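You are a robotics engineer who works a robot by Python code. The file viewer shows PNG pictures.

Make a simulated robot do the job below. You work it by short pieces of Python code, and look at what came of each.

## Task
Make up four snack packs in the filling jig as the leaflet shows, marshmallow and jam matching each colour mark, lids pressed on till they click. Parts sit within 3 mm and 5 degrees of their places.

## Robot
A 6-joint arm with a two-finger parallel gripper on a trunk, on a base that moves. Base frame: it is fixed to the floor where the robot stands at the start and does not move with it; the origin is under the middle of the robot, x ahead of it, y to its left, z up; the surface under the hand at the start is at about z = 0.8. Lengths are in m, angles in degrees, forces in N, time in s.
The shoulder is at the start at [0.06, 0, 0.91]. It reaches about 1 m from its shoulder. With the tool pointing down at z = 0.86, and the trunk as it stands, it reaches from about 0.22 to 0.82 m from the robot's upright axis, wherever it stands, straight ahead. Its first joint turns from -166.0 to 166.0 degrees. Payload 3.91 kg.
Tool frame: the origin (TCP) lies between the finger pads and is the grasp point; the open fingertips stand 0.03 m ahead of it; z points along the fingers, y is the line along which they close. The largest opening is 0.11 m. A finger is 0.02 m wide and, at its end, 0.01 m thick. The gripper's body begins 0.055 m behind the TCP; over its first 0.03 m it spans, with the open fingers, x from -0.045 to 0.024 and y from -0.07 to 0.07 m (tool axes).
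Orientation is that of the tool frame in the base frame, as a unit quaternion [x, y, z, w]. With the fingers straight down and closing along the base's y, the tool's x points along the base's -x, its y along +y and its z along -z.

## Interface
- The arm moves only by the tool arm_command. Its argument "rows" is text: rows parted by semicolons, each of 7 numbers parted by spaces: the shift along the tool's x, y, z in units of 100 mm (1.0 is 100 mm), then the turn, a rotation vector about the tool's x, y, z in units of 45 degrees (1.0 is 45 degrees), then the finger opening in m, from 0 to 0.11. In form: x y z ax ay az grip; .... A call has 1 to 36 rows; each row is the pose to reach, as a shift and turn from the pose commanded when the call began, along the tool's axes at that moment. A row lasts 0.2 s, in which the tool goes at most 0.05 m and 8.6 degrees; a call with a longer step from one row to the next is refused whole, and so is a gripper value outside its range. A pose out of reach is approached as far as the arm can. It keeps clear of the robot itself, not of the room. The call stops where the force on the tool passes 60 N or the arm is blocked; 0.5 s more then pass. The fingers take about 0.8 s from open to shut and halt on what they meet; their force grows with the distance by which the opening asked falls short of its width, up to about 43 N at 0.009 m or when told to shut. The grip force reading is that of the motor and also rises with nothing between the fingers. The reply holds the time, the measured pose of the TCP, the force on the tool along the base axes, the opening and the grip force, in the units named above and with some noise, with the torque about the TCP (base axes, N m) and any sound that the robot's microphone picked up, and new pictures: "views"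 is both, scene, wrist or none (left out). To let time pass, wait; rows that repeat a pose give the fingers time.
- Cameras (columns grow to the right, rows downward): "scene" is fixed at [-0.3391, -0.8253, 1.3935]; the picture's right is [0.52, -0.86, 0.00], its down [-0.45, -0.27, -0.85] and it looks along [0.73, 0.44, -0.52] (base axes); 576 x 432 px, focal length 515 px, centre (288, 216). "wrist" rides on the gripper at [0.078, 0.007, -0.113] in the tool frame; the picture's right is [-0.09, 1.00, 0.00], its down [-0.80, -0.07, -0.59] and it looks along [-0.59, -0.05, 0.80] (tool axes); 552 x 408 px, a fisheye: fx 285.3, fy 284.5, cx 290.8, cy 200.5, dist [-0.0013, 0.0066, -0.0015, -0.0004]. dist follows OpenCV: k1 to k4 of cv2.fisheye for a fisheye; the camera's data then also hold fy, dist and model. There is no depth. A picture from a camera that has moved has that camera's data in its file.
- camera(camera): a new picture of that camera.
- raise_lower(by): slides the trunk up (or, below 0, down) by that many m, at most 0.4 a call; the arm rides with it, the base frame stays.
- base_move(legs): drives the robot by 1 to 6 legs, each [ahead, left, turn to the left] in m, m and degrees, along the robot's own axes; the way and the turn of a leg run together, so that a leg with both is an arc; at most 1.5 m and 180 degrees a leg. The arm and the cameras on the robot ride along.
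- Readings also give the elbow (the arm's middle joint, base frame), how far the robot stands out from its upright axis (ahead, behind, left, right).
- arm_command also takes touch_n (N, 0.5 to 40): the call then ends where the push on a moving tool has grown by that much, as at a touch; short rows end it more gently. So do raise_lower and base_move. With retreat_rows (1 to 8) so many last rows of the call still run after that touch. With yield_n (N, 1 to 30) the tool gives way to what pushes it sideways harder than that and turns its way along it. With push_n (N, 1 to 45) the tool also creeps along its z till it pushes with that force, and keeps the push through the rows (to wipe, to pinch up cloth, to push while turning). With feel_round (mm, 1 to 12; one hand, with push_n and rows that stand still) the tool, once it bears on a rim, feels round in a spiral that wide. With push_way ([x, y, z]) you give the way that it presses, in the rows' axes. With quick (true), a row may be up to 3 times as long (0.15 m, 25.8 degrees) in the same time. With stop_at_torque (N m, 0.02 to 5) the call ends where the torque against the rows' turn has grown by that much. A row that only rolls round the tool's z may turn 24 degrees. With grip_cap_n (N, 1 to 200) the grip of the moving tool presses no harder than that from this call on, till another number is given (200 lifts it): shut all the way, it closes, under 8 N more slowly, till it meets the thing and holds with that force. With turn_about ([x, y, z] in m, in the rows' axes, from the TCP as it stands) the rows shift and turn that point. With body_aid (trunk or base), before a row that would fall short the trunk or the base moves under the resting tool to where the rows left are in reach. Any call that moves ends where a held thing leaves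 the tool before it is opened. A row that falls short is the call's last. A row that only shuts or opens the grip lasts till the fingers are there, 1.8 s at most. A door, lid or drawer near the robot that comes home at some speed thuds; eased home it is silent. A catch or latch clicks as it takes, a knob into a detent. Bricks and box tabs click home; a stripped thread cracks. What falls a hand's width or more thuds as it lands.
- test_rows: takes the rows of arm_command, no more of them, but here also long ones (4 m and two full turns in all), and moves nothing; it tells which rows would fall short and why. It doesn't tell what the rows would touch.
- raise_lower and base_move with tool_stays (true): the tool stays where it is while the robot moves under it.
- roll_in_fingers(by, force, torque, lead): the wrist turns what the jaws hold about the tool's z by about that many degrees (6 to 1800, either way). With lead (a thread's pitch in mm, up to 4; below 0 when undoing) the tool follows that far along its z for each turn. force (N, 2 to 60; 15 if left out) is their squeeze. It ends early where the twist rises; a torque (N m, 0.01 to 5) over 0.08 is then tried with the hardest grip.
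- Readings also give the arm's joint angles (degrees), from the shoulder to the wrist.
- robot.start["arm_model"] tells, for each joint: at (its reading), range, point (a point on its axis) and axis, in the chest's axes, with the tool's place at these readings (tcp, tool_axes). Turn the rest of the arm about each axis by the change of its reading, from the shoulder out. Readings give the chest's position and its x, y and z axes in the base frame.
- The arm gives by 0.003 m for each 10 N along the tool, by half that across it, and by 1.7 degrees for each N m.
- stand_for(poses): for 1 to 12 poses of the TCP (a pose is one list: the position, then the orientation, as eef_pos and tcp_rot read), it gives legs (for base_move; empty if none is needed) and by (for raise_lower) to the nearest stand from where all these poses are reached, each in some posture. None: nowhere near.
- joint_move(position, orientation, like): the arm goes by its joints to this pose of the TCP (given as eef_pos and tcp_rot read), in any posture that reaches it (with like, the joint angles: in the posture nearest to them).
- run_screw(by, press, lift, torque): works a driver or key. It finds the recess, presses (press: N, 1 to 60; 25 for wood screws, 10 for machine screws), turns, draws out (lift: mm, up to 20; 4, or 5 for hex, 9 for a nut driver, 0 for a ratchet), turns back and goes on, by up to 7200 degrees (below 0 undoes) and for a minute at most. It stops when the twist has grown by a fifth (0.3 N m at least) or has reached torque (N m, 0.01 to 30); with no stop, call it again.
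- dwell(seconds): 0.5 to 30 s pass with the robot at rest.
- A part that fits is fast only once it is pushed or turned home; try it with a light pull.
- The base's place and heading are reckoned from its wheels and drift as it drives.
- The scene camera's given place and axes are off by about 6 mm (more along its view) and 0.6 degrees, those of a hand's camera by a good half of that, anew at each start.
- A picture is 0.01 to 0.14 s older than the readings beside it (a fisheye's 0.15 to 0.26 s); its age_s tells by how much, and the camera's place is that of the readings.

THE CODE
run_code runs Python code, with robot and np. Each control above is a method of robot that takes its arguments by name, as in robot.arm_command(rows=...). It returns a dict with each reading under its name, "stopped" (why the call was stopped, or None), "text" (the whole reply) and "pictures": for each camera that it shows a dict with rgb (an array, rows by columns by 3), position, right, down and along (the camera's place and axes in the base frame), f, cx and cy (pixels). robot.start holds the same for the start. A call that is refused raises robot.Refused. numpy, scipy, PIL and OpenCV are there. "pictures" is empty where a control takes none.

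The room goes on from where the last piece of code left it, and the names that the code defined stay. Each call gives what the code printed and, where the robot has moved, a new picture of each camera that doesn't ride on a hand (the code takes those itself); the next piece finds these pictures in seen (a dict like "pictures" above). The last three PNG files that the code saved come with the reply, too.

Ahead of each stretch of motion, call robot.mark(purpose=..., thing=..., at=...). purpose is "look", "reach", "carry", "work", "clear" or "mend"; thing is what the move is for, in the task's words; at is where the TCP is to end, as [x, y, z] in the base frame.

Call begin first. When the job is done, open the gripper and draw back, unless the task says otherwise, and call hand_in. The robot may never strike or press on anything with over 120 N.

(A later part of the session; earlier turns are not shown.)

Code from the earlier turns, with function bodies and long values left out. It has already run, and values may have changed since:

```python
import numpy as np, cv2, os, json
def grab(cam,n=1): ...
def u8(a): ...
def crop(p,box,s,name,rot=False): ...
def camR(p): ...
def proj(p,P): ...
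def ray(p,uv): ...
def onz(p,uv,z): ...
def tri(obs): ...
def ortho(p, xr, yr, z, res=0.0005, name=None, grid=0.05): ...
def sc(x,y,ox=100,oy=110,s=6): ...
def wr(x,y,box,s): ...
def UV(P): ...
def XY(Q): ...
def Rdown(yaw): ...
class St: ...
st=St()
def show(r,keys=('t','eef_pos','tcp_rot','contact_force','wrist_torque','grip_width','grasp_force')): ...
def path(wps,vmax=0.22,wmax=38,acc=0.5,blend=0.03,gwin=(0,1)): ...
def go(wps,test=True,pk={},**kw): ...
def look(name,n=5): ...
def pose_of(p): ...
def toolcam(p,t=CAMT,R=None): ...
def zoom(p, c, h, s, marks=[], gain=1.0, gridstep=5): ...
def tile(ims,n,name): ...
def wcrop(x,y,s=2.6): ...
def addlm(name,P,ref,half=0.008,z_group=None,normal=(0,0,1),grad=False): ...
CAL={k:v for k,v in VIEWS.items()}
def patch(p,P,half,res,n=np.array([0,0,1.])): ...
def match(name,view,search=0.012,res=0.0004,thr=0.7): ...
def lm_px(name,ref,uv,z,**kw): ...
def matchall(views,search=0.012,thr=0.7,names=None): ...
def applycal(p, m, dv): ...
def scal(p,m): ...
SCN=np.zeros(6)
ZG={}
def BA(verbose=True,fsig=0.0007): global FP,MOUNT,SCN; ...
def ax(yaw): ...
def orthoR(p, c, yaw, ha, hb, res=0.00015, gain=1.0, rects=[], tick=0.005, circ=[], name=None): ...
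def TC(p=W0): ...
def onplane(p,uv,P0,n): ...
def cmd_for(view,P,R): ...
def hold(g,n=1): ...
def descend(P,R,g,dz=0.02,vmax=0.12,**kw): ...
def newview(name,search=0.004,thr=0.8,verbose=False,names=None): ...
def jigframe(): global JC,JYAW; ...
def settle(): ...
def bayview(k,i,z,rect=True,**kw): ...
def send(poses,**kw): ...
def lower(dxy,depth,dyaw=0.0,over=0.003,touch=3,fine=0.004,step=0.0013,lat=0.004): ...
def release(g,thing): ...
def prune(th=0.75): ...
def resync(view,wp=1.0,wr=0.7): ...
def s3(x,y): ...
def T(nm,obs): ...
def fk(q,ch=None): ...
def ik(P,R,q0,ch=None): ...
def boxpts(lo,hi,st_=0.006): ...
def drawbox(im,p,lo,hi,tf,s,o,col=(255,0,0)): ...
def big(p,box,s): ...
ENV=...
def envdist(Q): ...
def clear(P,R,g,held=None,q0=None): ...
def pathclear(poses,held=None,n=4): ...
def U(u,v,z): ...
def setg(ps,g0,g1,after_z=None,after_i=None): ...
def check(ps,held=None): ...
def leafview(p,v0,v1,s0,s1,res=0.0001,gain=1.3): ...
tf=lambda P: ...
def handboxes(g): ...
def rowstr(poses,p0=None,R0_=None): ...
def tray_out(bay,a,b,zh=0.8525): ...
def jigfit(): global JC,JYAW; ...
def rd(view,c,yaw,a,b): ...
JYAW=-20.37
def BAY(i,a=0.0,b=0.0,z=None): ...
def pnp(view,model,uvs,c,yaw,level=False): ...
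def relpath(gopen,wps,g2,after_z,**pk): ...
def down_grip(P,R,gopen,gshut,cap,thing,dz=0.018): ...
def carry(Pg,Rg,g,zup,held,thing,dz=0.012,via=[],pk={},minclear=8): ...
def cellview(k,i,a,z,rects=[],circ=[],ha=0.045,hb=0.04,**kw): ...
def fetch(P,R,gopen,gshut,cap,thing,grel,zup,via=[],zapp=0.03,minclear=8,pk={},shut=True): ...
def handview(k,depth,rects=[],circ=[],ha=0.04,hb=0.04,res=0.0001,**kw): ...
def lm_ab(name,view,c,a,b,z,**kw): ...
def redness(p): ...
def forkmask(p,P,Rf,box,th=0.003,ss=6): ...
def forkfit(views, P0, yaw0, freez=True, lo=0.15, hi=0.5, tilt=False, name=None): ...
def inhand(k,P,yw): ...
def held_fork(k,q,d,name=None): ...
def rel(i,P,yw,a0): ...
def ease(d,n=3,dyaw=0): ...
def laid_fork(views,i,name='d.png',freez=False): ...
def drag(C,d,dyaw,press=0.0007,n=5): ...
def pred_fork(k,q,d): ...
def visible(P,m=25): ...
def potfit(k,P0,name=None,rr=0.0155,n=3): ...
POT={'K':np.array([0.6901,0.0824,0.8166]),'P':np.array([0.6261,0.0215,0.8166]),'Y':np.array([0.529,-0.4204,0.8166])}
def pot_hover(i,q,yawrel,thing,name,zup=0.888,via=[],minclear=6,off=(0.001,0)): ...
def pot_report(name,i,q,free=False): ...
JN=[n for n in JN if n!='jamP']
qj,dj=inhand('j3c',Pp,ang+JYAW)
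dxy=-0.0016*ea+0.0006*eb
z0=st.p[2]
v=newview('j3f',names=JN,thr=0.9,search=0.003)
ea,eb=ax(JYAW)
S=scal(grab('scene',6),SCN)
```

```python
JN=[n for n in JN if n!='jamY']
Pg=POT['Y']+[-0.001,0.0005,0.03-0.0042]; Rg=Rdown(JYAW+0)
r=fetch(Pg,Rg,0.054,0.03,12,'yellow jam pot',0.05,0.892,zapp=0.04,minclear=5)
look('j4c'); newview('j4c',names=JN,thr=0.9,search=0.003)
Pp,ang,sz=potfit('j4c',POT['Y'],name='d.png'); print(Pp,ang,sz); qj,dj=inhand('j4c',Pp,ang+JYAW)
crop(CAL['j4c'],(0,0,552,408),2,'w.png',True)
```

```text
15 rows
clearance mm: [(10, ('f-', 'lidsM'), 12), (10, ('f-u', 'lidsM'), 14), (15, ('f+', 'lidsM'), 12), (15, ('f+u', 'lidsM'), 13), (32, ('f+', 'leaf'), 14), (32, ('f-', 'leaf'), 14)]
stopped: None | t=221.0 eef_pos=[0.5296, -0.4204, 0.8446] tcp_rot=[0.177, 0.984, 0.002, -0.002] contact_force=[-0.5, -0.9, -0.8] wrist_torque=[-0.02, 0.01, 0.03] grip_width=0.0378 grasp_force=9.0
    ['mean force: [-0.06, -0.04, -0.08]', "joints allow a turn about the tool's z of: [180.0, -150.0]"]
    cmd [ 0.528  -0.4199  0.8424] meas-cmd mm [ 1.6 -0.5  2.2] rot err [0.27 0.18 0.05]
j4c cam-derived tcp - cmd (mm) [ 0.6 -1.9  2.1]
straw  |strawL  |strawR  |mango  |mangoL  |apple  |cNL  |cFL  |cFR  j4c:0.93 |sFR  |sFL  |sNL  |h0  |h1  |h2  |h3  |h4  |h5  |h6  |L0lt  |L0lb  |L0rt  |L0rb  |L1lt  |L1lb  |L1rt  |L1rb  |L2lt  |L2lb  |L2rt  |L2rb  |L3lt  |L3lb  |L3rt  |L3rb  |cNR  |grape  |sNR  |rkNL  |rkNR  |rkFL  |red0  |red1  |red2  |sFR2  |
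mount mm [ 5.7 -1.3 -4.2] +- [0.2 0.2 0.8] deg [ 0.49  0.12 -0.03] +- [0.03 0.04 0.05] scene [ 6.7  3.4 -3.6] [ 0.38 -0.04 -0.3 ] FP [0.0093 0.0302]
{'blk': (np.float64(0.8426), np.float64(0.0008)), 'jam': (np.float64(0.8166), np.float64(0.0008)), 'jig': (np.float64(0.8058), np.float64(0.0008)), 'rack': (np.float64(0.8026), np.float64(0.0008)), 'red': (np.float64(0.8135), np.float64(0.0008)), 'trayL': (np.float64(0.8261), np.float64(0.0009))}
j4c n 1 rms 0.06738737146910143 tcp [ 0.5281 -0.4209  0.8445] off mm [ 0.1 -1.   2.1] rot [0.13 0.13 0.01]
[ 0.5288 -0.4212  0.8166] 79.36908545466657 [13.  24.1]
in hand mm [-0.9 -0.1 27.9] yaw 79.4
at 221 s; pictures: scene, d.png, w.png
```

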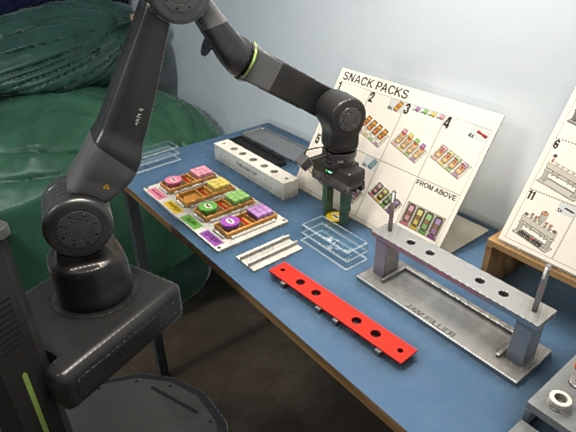

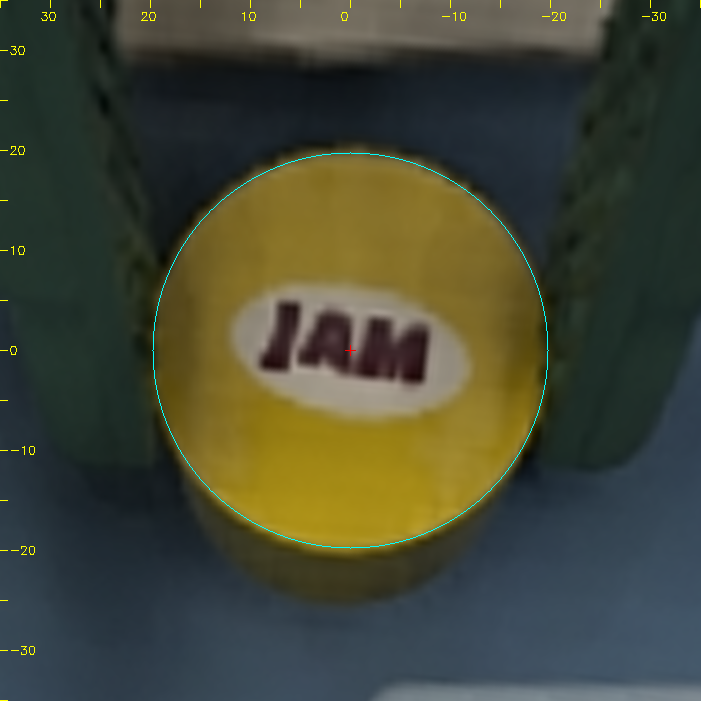

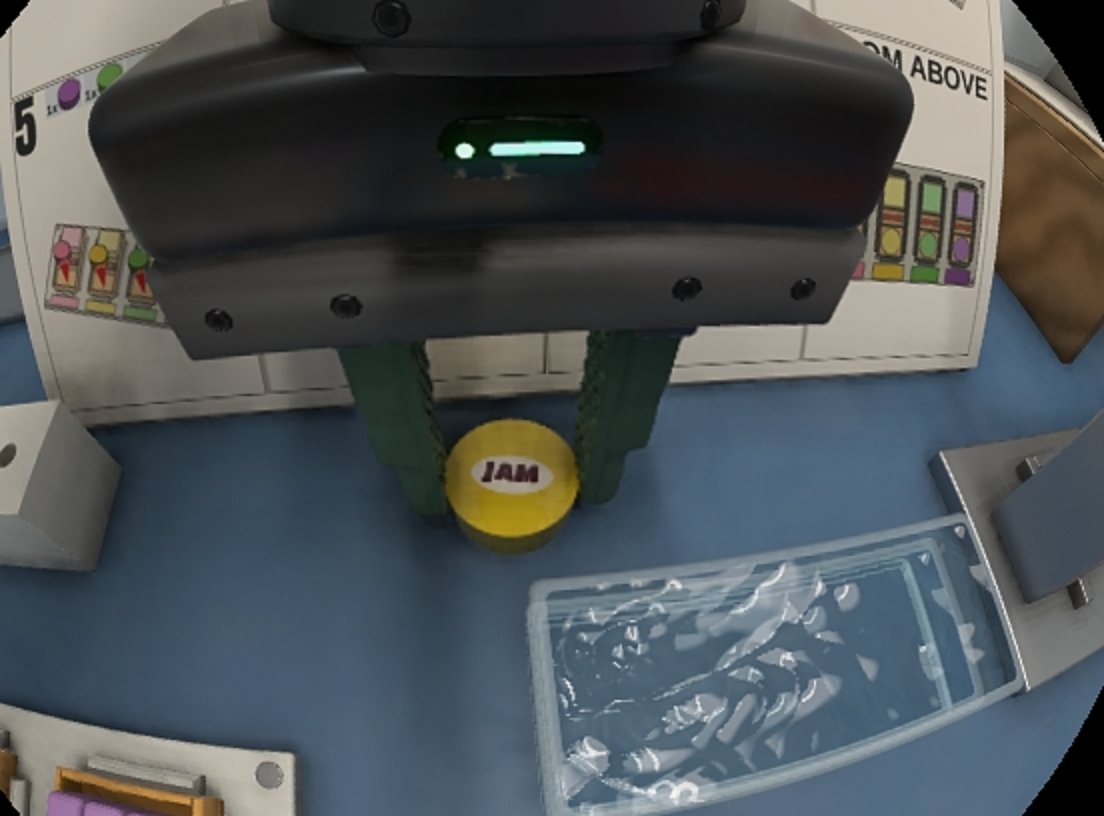

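```python
qj2=qj.copy()
da,db=pot_hover(1,qj,10.5,'yellow jam pot','j4p',zup=0.897,off=(0.0018,-0.0005),minclear=3)
v=CAL['j4p']
for zz in (0.024,0.025,0.026,0.027,0.028):
    Pp,ang,sz=potfit('j4p',v['tcp']+v['Rt']@np.array([-0.001,0,zz])); D=Pp-BAY(1,-0.039); print(zz,round(D@ea*1e3,1),round(D@eb*1e3,1),sz); inhand('j4p',Pp,0)
```

```text
14 rows
clearance mm: [(-1, ('held', 'lidsM'), 0), (10, ('f-', 'lidsM'), 0), (11, ('f+', 'lidsM'), 0), (11, ('f+u', 'lidsM'), 0), (11, ('f-u', 'lidsM'), 0), (19, ('held', 'leaf'), 0)]
Traceback (most recent call last):
  File "code105", line 2, in <module>
    da,db=pot_hover(1,qj,10.5,'yellow jam pot','j4p',zup=0.897,off=(0.0018,-0.0005),minclear=3)
          ~~~~~~~~~^^^^^^^^^^^^^^^^^^^^^^^^^^^^^^^^^^^^^^^^^^^^^^^^^^^^^^^^^^^^^^^^^^^^^^^^^^^^
  File "code92", line 5, in pot_hover
    carry(Pg,Rg,0.03,zup,HM,thing,dz=0.0135,via=via,minclear=minclear)
    ~~~~~^^^^^^^^^^^^^^^^^^^^^^^^^^^^^^^^^^^^^^^^^^^^^^^^^^^^^^^^^^^^^
  File "code51", line 6, in carry
    ps=path(wps,**k); print(len(ps),'rows'); assert check(ps,held)>=minclear
                                                    ^^^^^^^^^^^^^^^^^^^^^^^^
AssertionError
at 221 s; pictures: scene
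```

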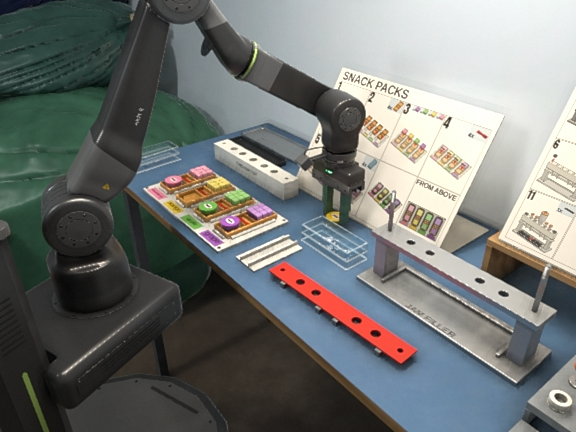

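```python
LC=U(0.58,-0.27,0.8375)
print(visible(LC))
S=scal(grab('scene',8),SCN); 
ims=[]
for k in ('j4c','j3f','m4e','f4c'):
    im=orthoR(CAL[k],LC,JYAW,0.06,0.095,res=0.0003,tick=0.01,gain=1.2); cv2.putText(im,k,(30,390),0,0.6,(255,255,255),1); ims.append(im)
im=orthoR(S,LC,JYAW,0.06,0.095,res=0.0003,tick=0.01); ims.append(im)
im=orthoR(CAL['w1'],LC,JYAW,0.06,0.095,res=0.0003,tick=0.01); ims.append(im)
tile(ims,2,'d.png')
```

```text
[(np.float64(0.141), 'j4c', array([162.,  91.])), (np.float64(0.325), 'm3e', array([ 46., 253.])), (np.float64(0.33), 'm3p', array([ 52., 243.])), (np.float64(0.341), 'f2e', array([ 65., 281.])), (np.float64(0.344), 'f2p', array([ 66., 277.])), (np.float64(0.353), 'j3e', array([ 48., 272.])), (np.float64(0.353), 'j3f', array([ 48., 272.])), (np.float64(0.359), 'j3p', array([ 56., 259.])), (np.float64(0.405), 'w0', array([ 84., 110.])), (np.float64(0.408), 'f3p', array([ 27., 272.])), (np.float64(0.408), 'f3e', array([ 27., 275.]))]
at 221 s; pictures: d.png
```

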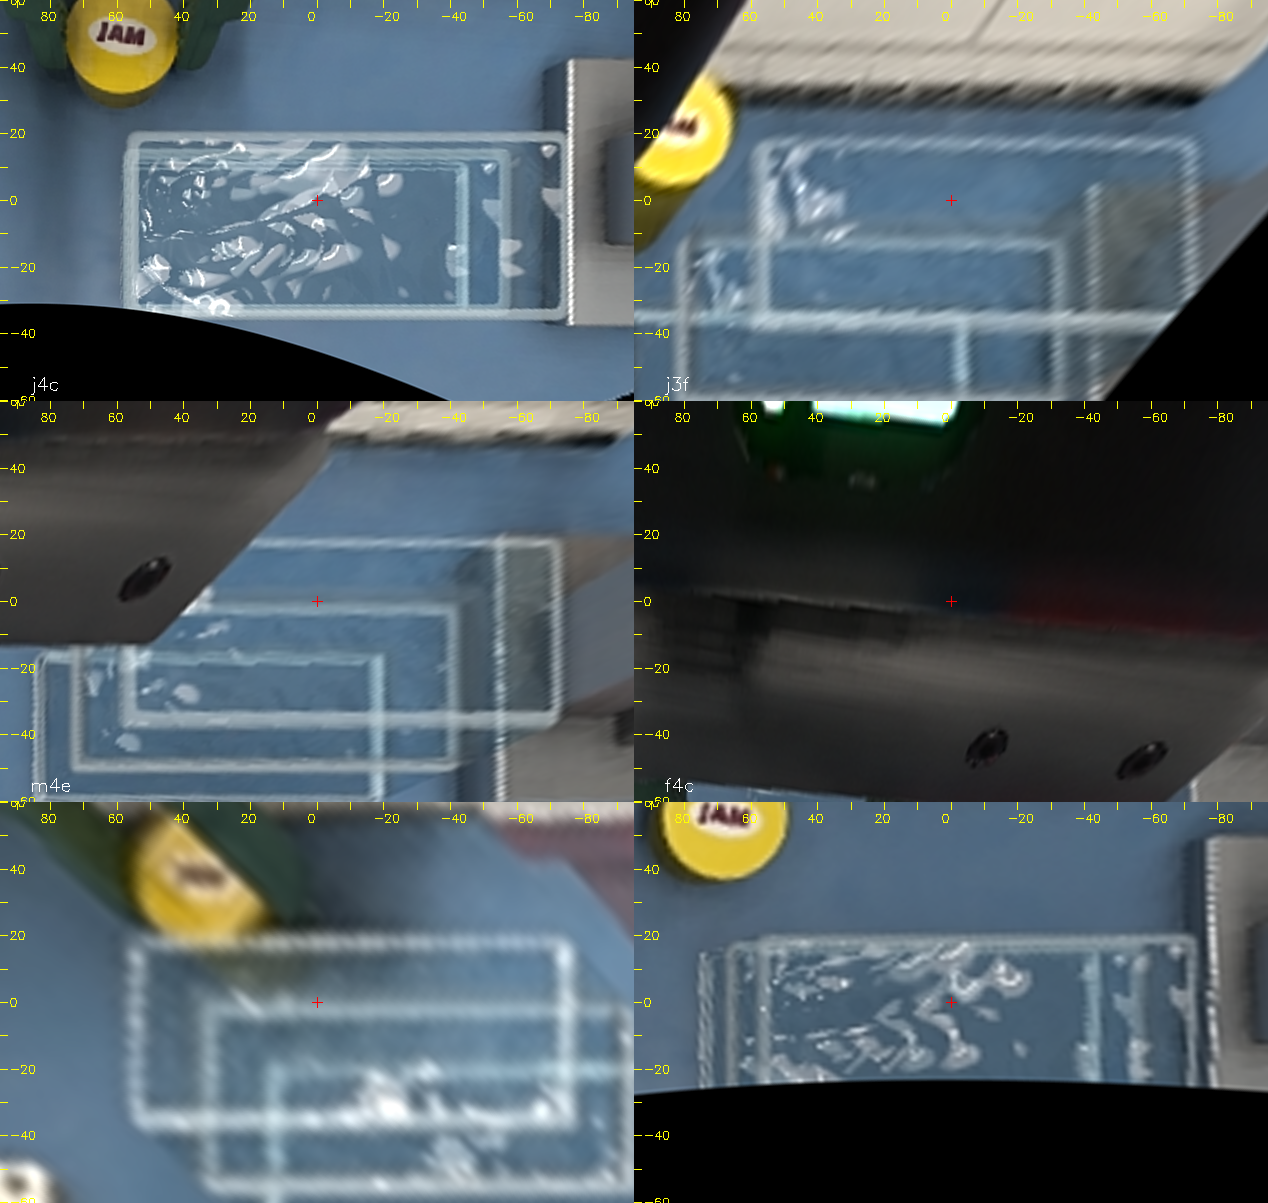

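```python
ENV['lidsM']=((0.542,-0.348,0.796),(0.602,-0.21,0.84))
da,db=pot_hover(1,qj,10.5,'yellow jam pot','j4p',zup=0.897,off=(0.0018,-0.0005),minclear=6)
v=CAL['j4p']
for zz in (0.024,0.025,0.026,0.027,0.028):
    Pp,ang,sz=potfit('j4p',v['tcp']+v['Rt']@np.array([-0.001,0,zz])); D=Pp-BAY(1,-0.039); print(zz,round(D@ea*1e3,1),round(D@eb*1e3,1),sz); inhand('j4p',Pp,0)
```

```text
14 rows
clearance mm: [(13, ('held', 'lidsM'), 3), (19, ('held', 'leaf'), 0), (28, ('f-', 'lidsM'), 0), (29, ('f-u', 'lidsM'), 0), (32, ('f+', 'lidsM'), 0), (32, ('f+u', 'lidsM'), 0)]
stopped: None | t=224.9 eef_pos=[0.4402, -0.0932, 0.8713] tcp_rot=[0.089, 0.996, 0.001, -0.001] contact_force=[0.4, 0.4, 0.5] wrist_torque=[0.01, 0.04, -0.01] grip_width=0.0378 grasp_force=9.1
    ["joints allow a turn about the tool's z of: [150.0, -190.0]"]
    cmd [ 0.4378 -0.0928  0.8702] meas-cmd mm [ 2.4 -0.4  1.1] rot err [ 0.12  0.1  -0.27]
stopped: None | t=225.4 eef_pos=[0.4402, -0.0931, 0.8714] tcp_rot=[0.089, 0.996, 0.001, -0.001] contact_force=[0.3, 0.4, -0.4] wrist_torque=[0.01, -0.01, 0.04] grip_width=0.0378 grasp_force=9.4
    ['mean force: [-0.05, -0.02, -0.21]']
j4p cam-derived tcp - cmd (mm) [2.2 0.1 1. ]
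straw  |strawL  |strawR  j4p:0.97 |mango  j4p:0.95 |mangoL  j4p:0.97 |apple  j4p:0.93 |cNL  j4p:0.95 |cFL  |cFR  |sFR  |sFL  |sNL  |h0  |h1  |h2  |h3  |h4  |h5  |h6  |L0lt  j4p:0.98 |L0lb  j4p:0.97 |L0rt  j4p:0.93 |L0rb  j4p:0.99 |L1lt  j4p:0.98 |L1lb  j4p:0.99 |L1rt  j4p:0.99 |L1rb  j4p:0.99 |L2lt  j4p:0.99 |L2lb  j4p:0.98 |L2rt  j4p:0.99 |L2rb  j4p:0.99 |L3lt  j4p:0.99 |L3lb  j4p:0.99 |L3rt  j4p:0.99 |L3rb  j4p:0.99 |cNR  j4p:1.00 |grape  j4p:0.98 |sNR  |rkNL  j4p:0.92 |rkNR  |rkFL  j4p:0.95 |red0  |red1  |red2  |sFR2  |
mount mm [ 5.7 -1.3 -4.2] +- [0.2 0.2 0.8] deg [ 0.49  0.12 -0.02] +- [0.03 0.04 0.04] scene [ 6.7  3.4 -3.6] [ 0.38 -0.04 -0.31] FP [0.0093 0.0302]
{'blk': (np.float64(0.8426), np.float64(0.0008)), 'jam': (np.float64(0.8167), np.float64(0.0008)), 'jig': (np.float64(0.8058), np.float64(0.0008)), 'rack': (np.float64(0.8026), np.float64(0.0008)), 'red': (np.float64(0.8135), np.float64(0.0008)), 'trayL': (np.float64(0.8261), np.float64(0.0009))}
j4p n 25 rms 0.13981255072334628 tcp [ 0.4391 -0.0928  0.8711] off mm [1.3 0.  0.9] rot [ 0.08  0.07 -0.22]
in hand mm [-1.  -0.  27.9] yaw 79.4
pot rel cell a -0.6 b 0.4 top 37.4 label 89.7 [13.1 24. ]
0.024 -3.6 -0.2 [12.8 23.4]
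in hand mm [ 1.3  0.1 24. ] yaw 10.2
0.025 -3.0 -0.1 [12.9 23.5]
in hand mm [ 0.7  0.1 25. ] yaw 10.2
0.026 -2.5 -0.0 [13.  23.7]
in hand mm [ 0.1  0.1 26. ] yaw 10.2
0.027 -1.9 0.1 [13.  23.9]
in hand mm [-0.5  0.  27. ] yaw 10.2
0.028 -1.3 0.1 [13.1 24. ]
in hand mm [-1.1 -0.  28. ] yaw 10.2
at 225 s; pictures: scene, d.png
```

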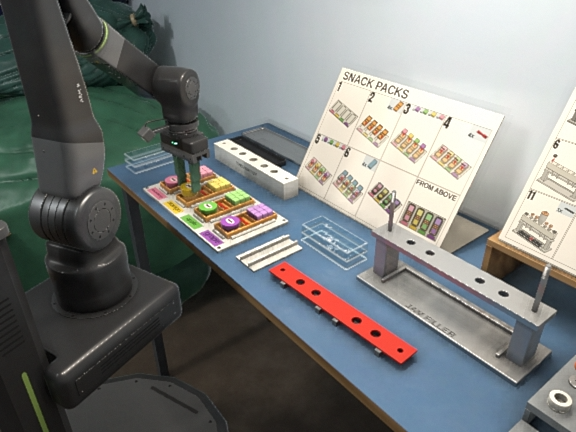

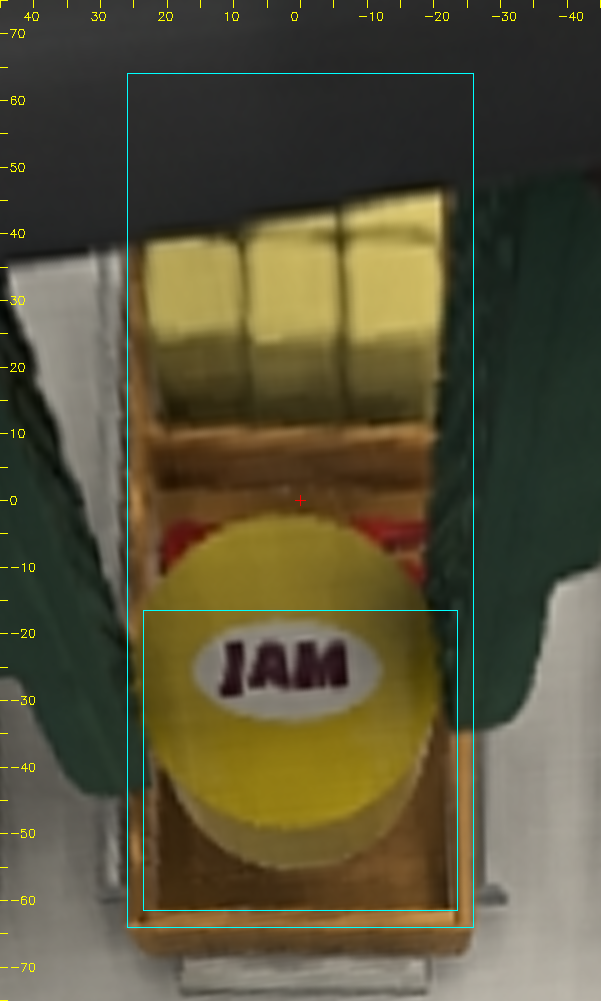

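```python
ea,eb=ax(JYAW); dxy=0.0007*ea-0.0003*eb
robot.mark(purpose='carry',thing='yellow jam pot',at=[float(x) for x in st.p+dxy-[0,0,0.015]])
z0=st.p[2]; r=lower(dxy,0.015,dyaw=0.0,touch=3)
print('sank',(z0-st.p[2])*1e3)
look('j4e'); v=newview('j4e',names=JN,thr=0.9,search=0.003)
pot_report('j4e',1,qj)
for i in range(4): 
    Pp,ang,sz=potfit('j4e',BAY(i,-0.039,0,ZG['jig']+0.0223)); D=Pp-BAY(i,-0.039); print(i,round(D@ea*1e3,1),round(D@eb*1e3,1),ang,sz)
crop(v,(0,0,552,408),2,'w.png',True)
```

```text
stopped: stopped in row 9: the force on the tool changed by as much as was asked; the commanded pose now lies on the row's line, as far along as the tool got | t=227.9 eef_pos=[0.4404, -0.0933, 0.8552] tcp_rot=[0.089, 0.996, 0.001, -0.001] contact_force=[0.2, 0.1, 0.6] wrist_torque=[0.01, 0.04, -0.02] grip_width=0.0378 grasp_force=9.3
    ["joints allow a turn about the tool's z of: [150.0, -190.0]", "stopped in row 9: the force on the tool changed by as much as was asked; the commanded pose now lies on the row's line, as far along as the tool got"]
    cmd [ 0.4383 -0.0934  0.8541] meas-cmd mm [2.1 0.1 1.1] rot err [ 0.12  0.1  -0.27]
sank 16.1
j4e cam-derived tcp - cmd (mm) [ 2.1 -0.6  1.1]
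straw  |strawL  |strawR  j4e:0.96 |mango  j4e:0.95 |mangoL  j4e:0.96 |apple  j4e:0.93 |cNL  j4e:0.95 |cFL  |cFR  |sFR  |sFL  |sNL  |h0  |h1  |h2  |h3  |h4  |h5  |h6  |L0lt  j4e:0.98 |L0lb  j4e:0.98 |L0rt  j4e:0.92 |L0rb  j4e:0.99 |L1lt  j4e:0.97 |L1lb  j4e:0.99 |L1rt  j4e:0.98 |L1rb  j4e:0.98 |L2lt  j4e:0.99 |L2lb  j4e:0.98 |L2rt  j4e:0.99 |L2rb  j4e:0.99 |L3lt  j4e:0.99 |L3lb  j4e:0.99 |L3rt  j4e:0.99 |L3rb  j4e:0.99 |cNR  j4e:0.99 |grape  j4e:0.98 |sNR  |rkNL  j4e:0.92 |rkNR  |rkFL  j4e:0.96 |red0  |red1  |red2  |sFR2  |
mount mm [ 5.7 -1.3 -4.2] +- [0.2 0.2 0.8] deg [ 0.49  0.12 -0.02] +- [0.03 0.04 0.04] scene [ 6.7  3.4 -3.6] [ 0.38 -0.04 -0.31] FP [0.0093 0.0302]
{'blk': (np.float64(0.8426), np.float64(0.0008)), 'jam': (np.float64(0.8167), np.float64(0.0008)), 'jig': (np.float64(0.8058), np.float64(0.0008)), 'rack': (np.float64(0.8026), np.float64(0.0008)), 'red': (np.float64(0.8135), np.float64(0.0008)), 'trayL': (np.float64(0.8261), np.float64(0.0009))}
j4e n 25 rms 0.1734518856053346 tcp [ 0.4398 -0.0938  0.8551] off mm [ 1.5 -0.5  1. ] rot [ 0.04  0.07 -0.25]
in hand mm [-1.  -0.1 27.9] yaw 79.2
pot rel cell a 0.4 b -0.4 top 21.4 label 89.5 [13.1 24. ]
0 -0.9 -0.1 90.15294911876953 [13.1 23.9]
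1 -0.9 -0.7 89.47164149426261 [13.  23.9]
2 -2.4 0.9 91.34738632043401 [13.1 24. ]
3 0.9 -0.4 90.49698995959085 [13.1 24. ]
at 228 s; pictures: scene, d.png, w.png
```

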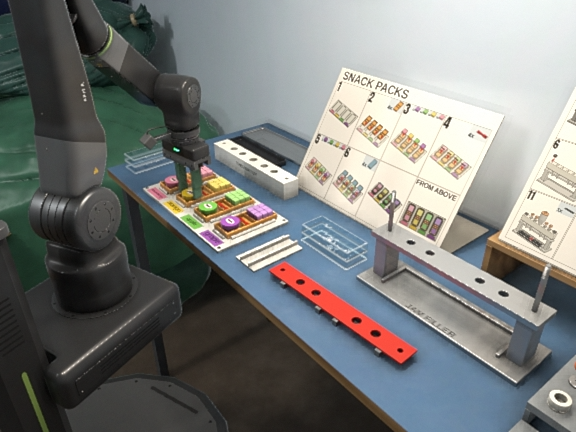

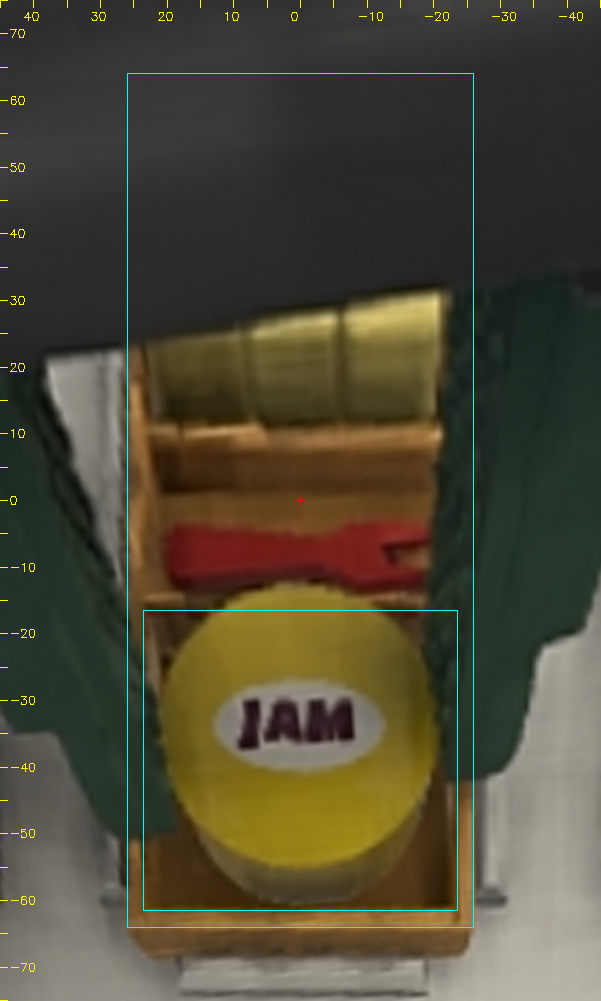

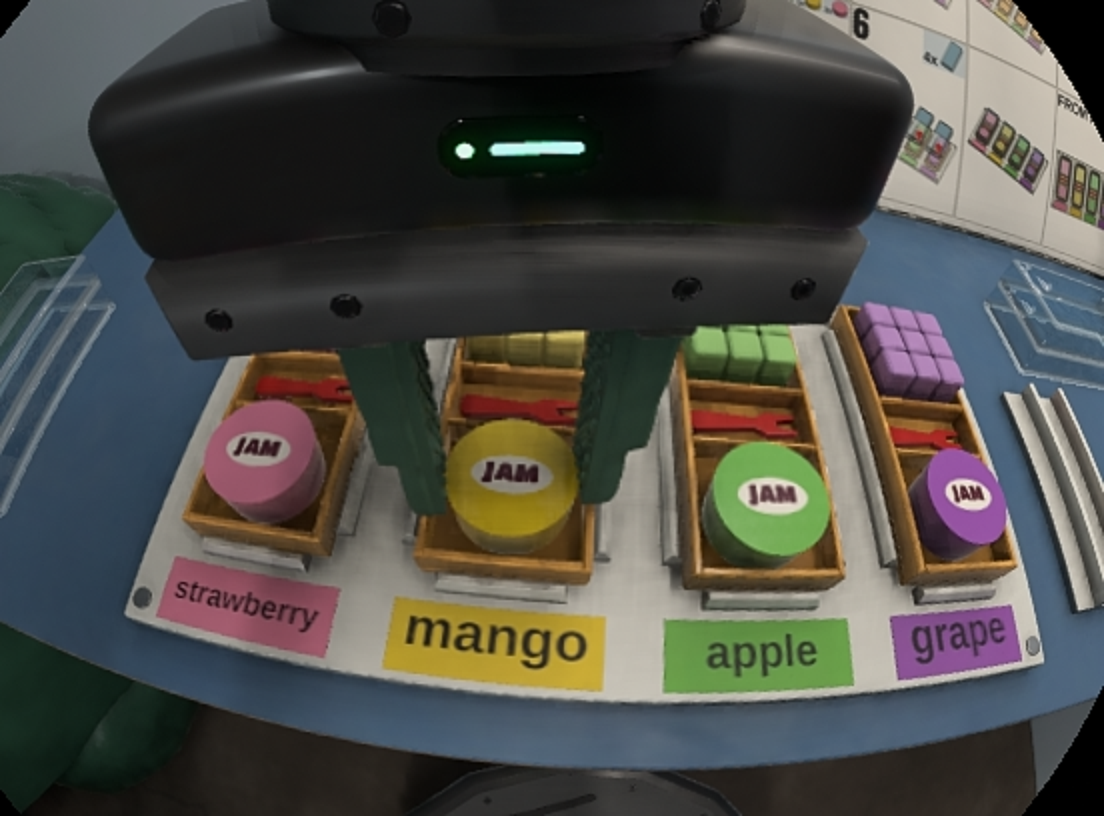

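```python
ea,eb=ax(JYAW)
for i,vs in ((0,['j3f','j3p','j4p','j4e','j2p']),(3,['j3f','j3p','j4p','j4e']),(2,['j4p','j4e','j3f'])):
    O=[];Dd=[]
    for k in vs:
        try:
            Pp,ang,sz=potfit(k,BAY(i,-0.039,0,ZG['jig']+0.022))
        except Exception as ex: print(k,'fail'); continue
        D=Pp-BAY(i,-0.039); print(i,k,round(D@ea*1e3,2),round(D@eb*1e3,2),round(ang,1),sz)
        if abs(sz[1]-24)<0.6 and abs(sz[0]-13.1)<0.4:
            o=CAL[k]['position']; O.append(o); Dd.append((Pp-o)/np.linalg.norm(Pp-o))
    A=sum(np.eye(3)-np.outer(d,d) for d in Dd); b=sum((np.eye(3)-np.outer(d,d))@o for d,o in zip(Dd,O)); X=np.linalg.solve(A,b); D=X-BAY(i,-0.039)
    print('  tri',round(D@ea*1e3,2),round(D@eb*1e3,2),round(D[2]*1e3,2))
ims=[orthoR(CAL[k],BAY(i,0,0,ZG['jig']+0.013),JYAW,0.072,0.034,res=0.00015,rects=[(-0.064,0.064,-0.026,0.026),(-0.0615,-0.0165,-0.0235,0.0235)]) for k,i in (('j4e',2),('j4p',2),('j3f',2))]
tile(ims,3,'d.png')
```

```text
0 j3f -0.59 0.18 89.9 [13.1 24.1]
0 j3p -0.67 0.24 90.1 [13.  24.2]
0 j4p -0.73 0.22 90.7 [13.1 23.8]
0 j4e -0.76 0.14 90.2 [13.1 23.9]
0 j2p -20.05 4.96 77.1 [14.5 26.3]
  tri -0.67 0.21 21.98
3 j3f 1.08 -0.43 90.2 [13.1 24. ]
3 j3p 0.99 -0.34 90.3 [13.1 24. ]
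3 j4p 1.04 -0.74 90.1 [13.1 24.1]
3 j4e 1.07 -0.74 90.5 [13.1 24.1]
  tri 0.68 -0.08 22.64
2 j4p -2.21 0.74 91.3 [13.1 24.1]
2 j4e -2.2 0.79 91.3 [13.1 24.1]
2 j3f -1.61 -0.26 89.7 [13.4 23.8]
  tri -1.05 -0.1 20.29
at 228 s; pictures: d.png
```

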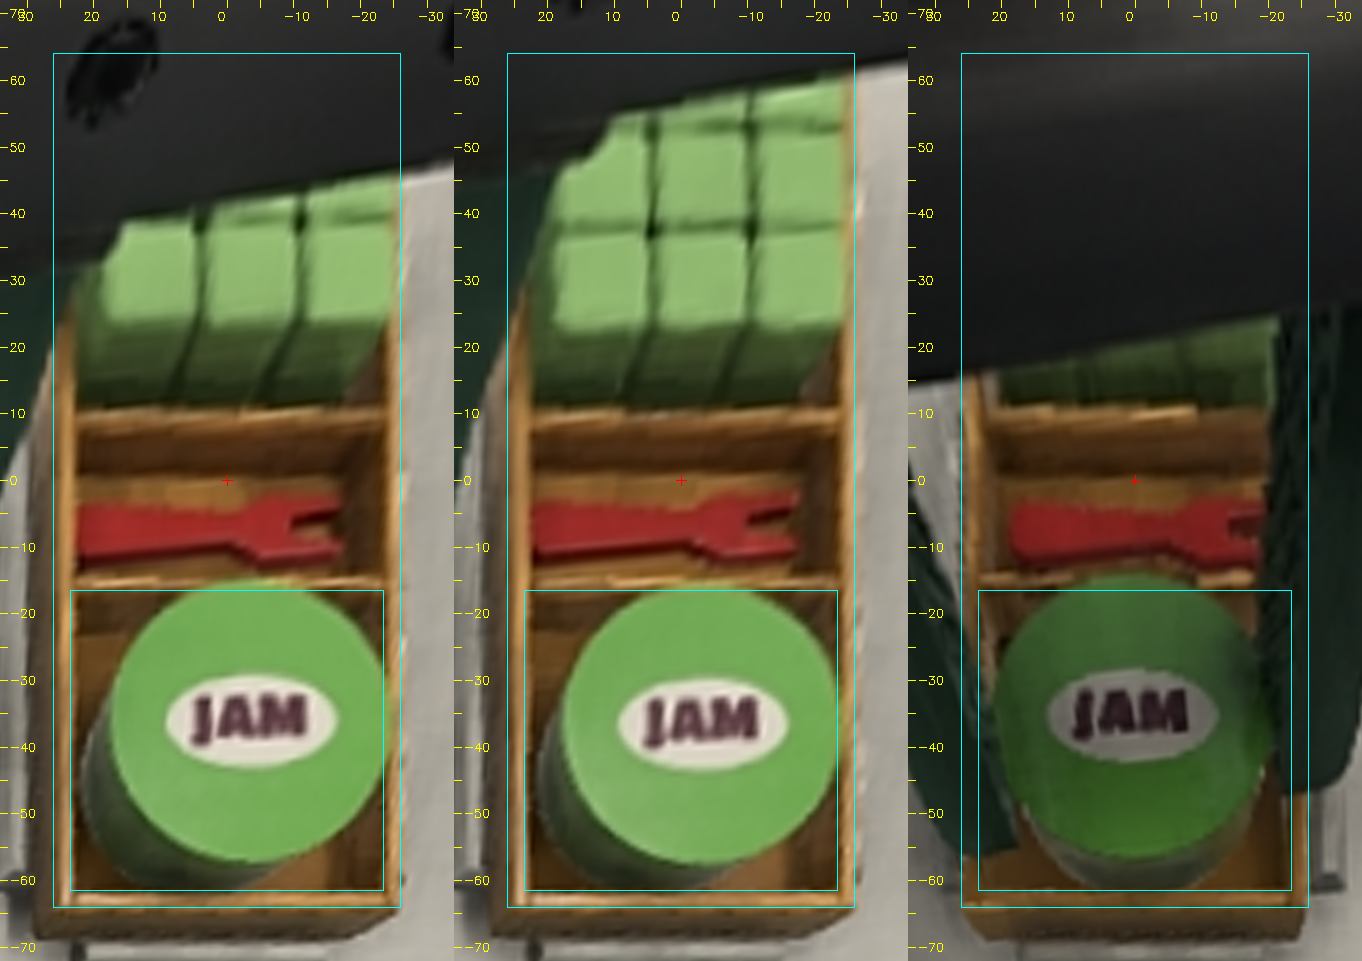

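```python
Pgn=BAY(2,-0.039-0.0022,0.0003,ZG['jig']+0.022)
Pg=Pgn+[-0.0015,0.0007,0.03-0.0035]; Rg=Rdown(JYAW)
wps=[(st.p+[0,0,0.02],st.R,0.052),(Pg+[0,0,0.02],Rg,0.052),(Pg,Rg,0.052)]
ps=hold(0.052)+[(p,R,0.052) for p,R,g in path(wps,vmax=0.15,wmax=40,acc=0.2,blend=0.012)]
print(len(ps),check(ps)); print(np.round([[(p-Pgn)@eb*1e3,(p[2]-0.03-Pgn[2])*1e3] for p,R,g in ps],1).tolist())
robot.mark(purpose='mend',thing='green jam pot',at=[float(x) for x in Pg])
r=send(ps+[(Pg,Rg,0.052),(Pg,Rg,0.03)],grip_cap_n=8)
look('j5c'); v=newview('j5c',names=JN,thr=0.9,search=0.003)
Pp,ang,sz=potfit('j5c',Pgn); D=Pp-BAY(2,-0.039); print(round(D@ea*1e3,1),round(D@eb*1e3,1),ang,sz); qj,dj=inhand('j5c',Pp,0)
```

```text
clearance mm: [(149, ('bump', 'block'), 0), (160, ('body', 'lidsM'), 8), (161, ('body', 'block'), 0), (166, ('f-u', 'block'), 0), (167, ('f-', 'block'), 0), (175, ('f+', 'block'), 5)]
9 149
[[80.7, -3.7], [80.7, 0.0], [80.1, 10.7], [66.8, 16.3], [40.4, 16.4], [14.1, 16.5], [0.8, 10.9], [0.1, 0.3], [0.1, -3.5]]
stopped: None | t=232.0 eef_pos=[0.4112, -0.1693, 0.8546] tcp_rot=[0.18, 0.984, -0.002, -0.004] contact_force=[-0.1, -0.3, 0.7] wrist_torque=[0.03, 0.01, -0.02] grip_width=0.0383 grasp_force=9.4
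    ['mean force: [-0.06, -0.09, -0.01]', "joints allow a turn about the tool's z of: [160.0, -180.0]"]
    cmd [ 0.4092 -0.1685  0.8543] meas-cmd mm [ 2.  -0.8  0.3] rot err [-0.14  0.49 -0.29]
j5c cam-derived tcp - cmd (mm) [2.9 0.7 1.6]
straw  j5c:0.95 |strawL  |strawR  j5c:0.97 |mango  j5c:0.91 |mangoL  j5c:0.97 |apple  |cNL  |cFL  |cFR  |sFR  |sFL  |sNL  |h0  |h1  |h2  |h3  |h4  |h5  |h6  |L0lt  j5c:0.95 |L0lb  j5c:0.97 |L0rt  j5c:0.97 |L0rb  j5c:0.99 |L1lt  j5c:0.97 |L1lb  j5c:0.99 |L1rt  j5c:0.95 |L1rb  j5c:0.98 |L2lt  j5c:0.98 |L2lb  j5c:0.98 |L2rt  j5c:0.98 |L2rb  j5c:0.99 |L3lt  j5c:0.99 |L3lb  j5c:0.99 |L3rt  j5c:0.99 |L3rb  j5c:0.98 |cNR  j5c:0.99 |grape  j5c:0.98 |sNR  |rkNL  j5c:0.93 |rkNR  j5c:0.99 |rkFL  j5c:0.96 |red0  j5c:0.99 |red1  |red2  |sFR2  |
mount mm [ 5.7 -1.3 -4.2] +- [0.2 0.2 0.8] deg [ 0.49  0.12 -0.02] +- [0.03 0.04 0.04] scene [ 6.8  3.5 -3.6] [ 0.38 -0.04 -0.31] FP [0.0093 0.0302]
{'blk': (np.float64(0.8426), np.float64(0.0008)), 'jam': (np.float64(0.8167), np.float64(0.0008)), 'jig': (np.float64(0.8058), np.float64(0.0008)), 'rack': (np.float64(0.8026), np.float64(0.0008)), 'red': (np.float64(0.8135), np.float64(0.0008)), 'trayL': (np.float64(0.8261), np.float64(0.0009))}
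j5c n 26 rms 0.18041954057104226 tcp [ 0.4104 -0.1688  0.8553] off mm [ 1.2 -0.3  0.9] rot [-0.09  0.4  -0.23]
-1.8 0.4 90.85033704758351 [13.2 23.7]
in hand mm [-1.  -0.1 27.4] yaw 20.7
at 232 s; pictures: scene
```

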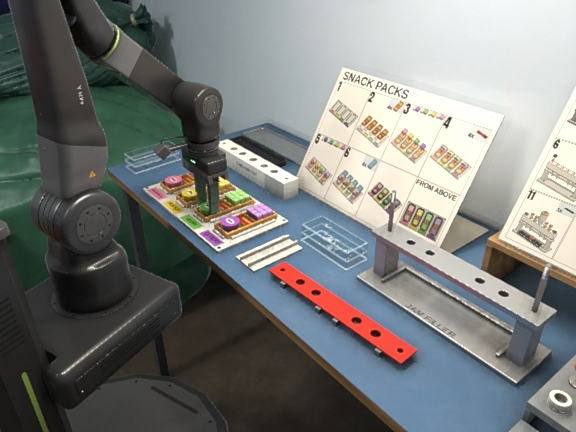

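```python
d=0.0019*ea-0.0003*eb
robot.mark(purpose='mend',thing='green jam pot',at=[float(x) for x in st.p+d])
ps=[(st.p+d*f+[0,0,z],st.R,st.g) for f,z in ((0.1,0.0012),(0.6,0.0016),(1,0.0012),(1,0.0))]
r=send(ps); settle()
look('j5e'); v=newview('j5e',names=JN,thr=0.9,search=0.003)
Pp,ang,sz=potfit('j5e',v['tcp']+v['Rt']@qj); D=Pp-BAY(2,-0.039); print(round(D@ea*1e3,1),round(D@eb*1e3,1),round(D[2]*1e3,1),ang,sz); inhand('j5e',Pp,0)
for i in range(4): 
    Pp,ang,sz=potfit('j5e',BAY(i,-0.039,0,ZG['jig']+0.022)); D=Pp-BAY(i,-0.039); print(i,round(D@ea*1e3,1),round(D@eb*1e3,1),ang,sz)
ims=[orthoR(CAL[k],BAY(i,0,0,ZG['jig']+0.013),JYAW,0.072,0.034,res=0.00015,rects=[(-0.064,0.064,-0.026,0.026),(-0.0615,-0.0165,-0.0235,0.0235)]) for k,i in (('j5c',2),('j5e',2))]
tile(ims,2,'d.png')
```

```text
stopped: None | t=233.1 eef_pos=[0.412, -0.1697, 0.8552] tcp_rot=[0.18, 0.984, -0.002, -0.004] contact_force=[-0.9, 0.8, -0.8] wrist_torque=[0.03, 0.02, 0.02] grip_width=0.0383 grasp_force=9.2
    ["joints allow a turn about the tool's z of: [160.0, -180.0]"]
    cmd [ 0.4109 -0.1694  0.8543] meas-cmd mm [ 1.1 -0.3  0.9] rot err [-0.14  0.49 -0.29]
stopped: None | t=233.6 eef_pos=[0.412, -0.1697, 0.8552] tcp_rot=[0.18, 0.984, -0.002, -0.004] contact_force=[-0.7, -0.3, 0.1] wrist_torque=[-0.03, 0.0, 0.0] grip_width=0.0383 grasp_force=9.0
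    ['mean force: [-0.23, -0.25, -0.02]']
j5e cam-derived tcp - cmd (mm) [1.8 0.6 2.2]
straw  j5e:0.95 |strawL  |strawR  j5e:0.97 |mango  j5e:0.91 |mangoL  j5e:0.97 |apple  |cNL  |cFL  |cFR  |sFR  |sFL  |sNL  |h0  j5e:0.98 |h1  |h2  |h3  |h4  |h5  |h6  |L0lt  j5e:0.95 |L0lb  j5e:0.94 |L0rt  j5e:0.98 |L0rb  j5e:0.99 |L1lt  j5e:0.98 |L1lb  j5e:0.99 |L1rt  j5e:0.94 |L1rb  j5e:0.98 |L2lt  j5e:0.98 |L2lb  j5e:0.98 |L2rt  j5e:0.99 |L2rb  j5e:0.99 |L3lt  j5e:0.99 |L3lb  j5e:0.99 |L3rt  j5e:0.99 |L3rb  j5e:0.99 |cNR  j5e:0.99 |grape  j5e:0.98 |sNR  |rkNL  j5e:0.93 |rkNR  j5e:0.99 |rkFL  j5e:0.98 |red0  j5e:0.99 |red1  |red2  |sFR2  |
mount mm [ 5.7 -1.3 -4.2] +- [0.2 0.2 0.8] deg [ 0.49  0.12 -0.02] +- [0.03 0.04 0.04] scene [ 6.8  3.5 -3.5] [ 0.38 -0.03 -0.31] FP [0.0093 0.0302]
{'blk': (np.float64(0.8426), np.float64(0.0008)), 'jam': (np.float64(0.8167), np.float64(0.0008)), 'jig': (np.float64(0.8058), np.float64(0.0008)), 'rack': (np.float64(0.8026), np.float64(0.0008)), 'red': (np.float64(0.8135), np.float64(0.0008)), 'trayL': (np.float64(0.8261), np.float64(0.0009))}
j5e n 27 rms 0.2022420134721629 tcp [ 0.4119 -0.1695  0.8555] off mm [ 1.  -0.   1.1] rot [-0.08  0.44 -0.22]
-0.2 0.3 22.2 90.93813637997134 [13.2 23.6]
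in hand mm [-1.  -0.1 27.4] yaw 20.7
0 -0.6 0.3 90.12257696191443 [13.  24.2]
1 -0.6 -0.4 89.56785154895532 [13.1 24. ]
2 -0.1 0.2 90.92367782795765 [13.3 23.6]
3 1.1 -0.4 90.23561356936797 [13.1 24.1]
at 234 s; pictures: scene, d.png
```

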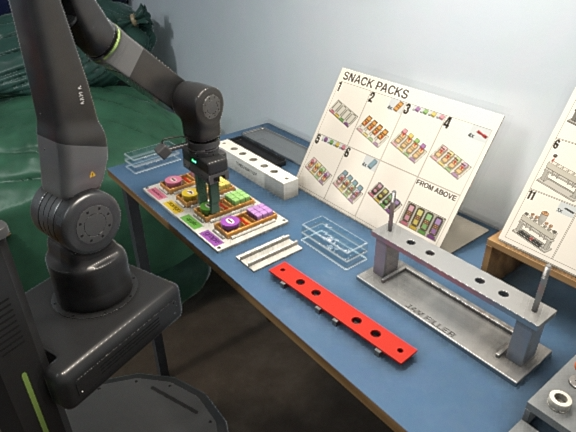

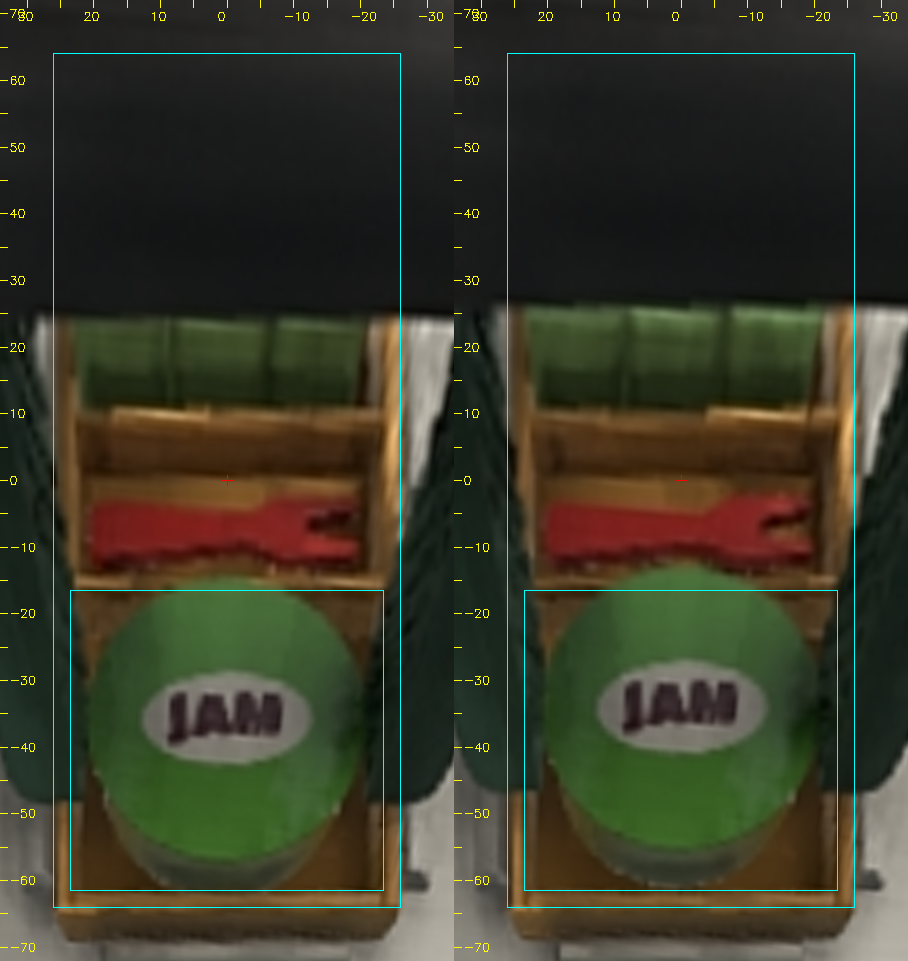

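```python
LC=U(0.572,-0.279,0.838)
crop(CAL['j4c'],(30,0,300,160),4.5,'a.png',True)
ims=[]
for k in ('j4c','m4e','m4p','j5e','j3p','w1'):
    im=orthoR(CAL[k],LC,JYAW,0.045,0.085,res=0.00025,tick=0.005,gain=1.2,rects=[(-0.028,0.028,-0.0665,0.0665)]); cv2.putText(im,k,(30,350),0,0.6,(255,255,255),1); ims.append(im)
tile(ims,2,'d.png')
```

```text
at 234 s; pictures: a.png, d.png
```

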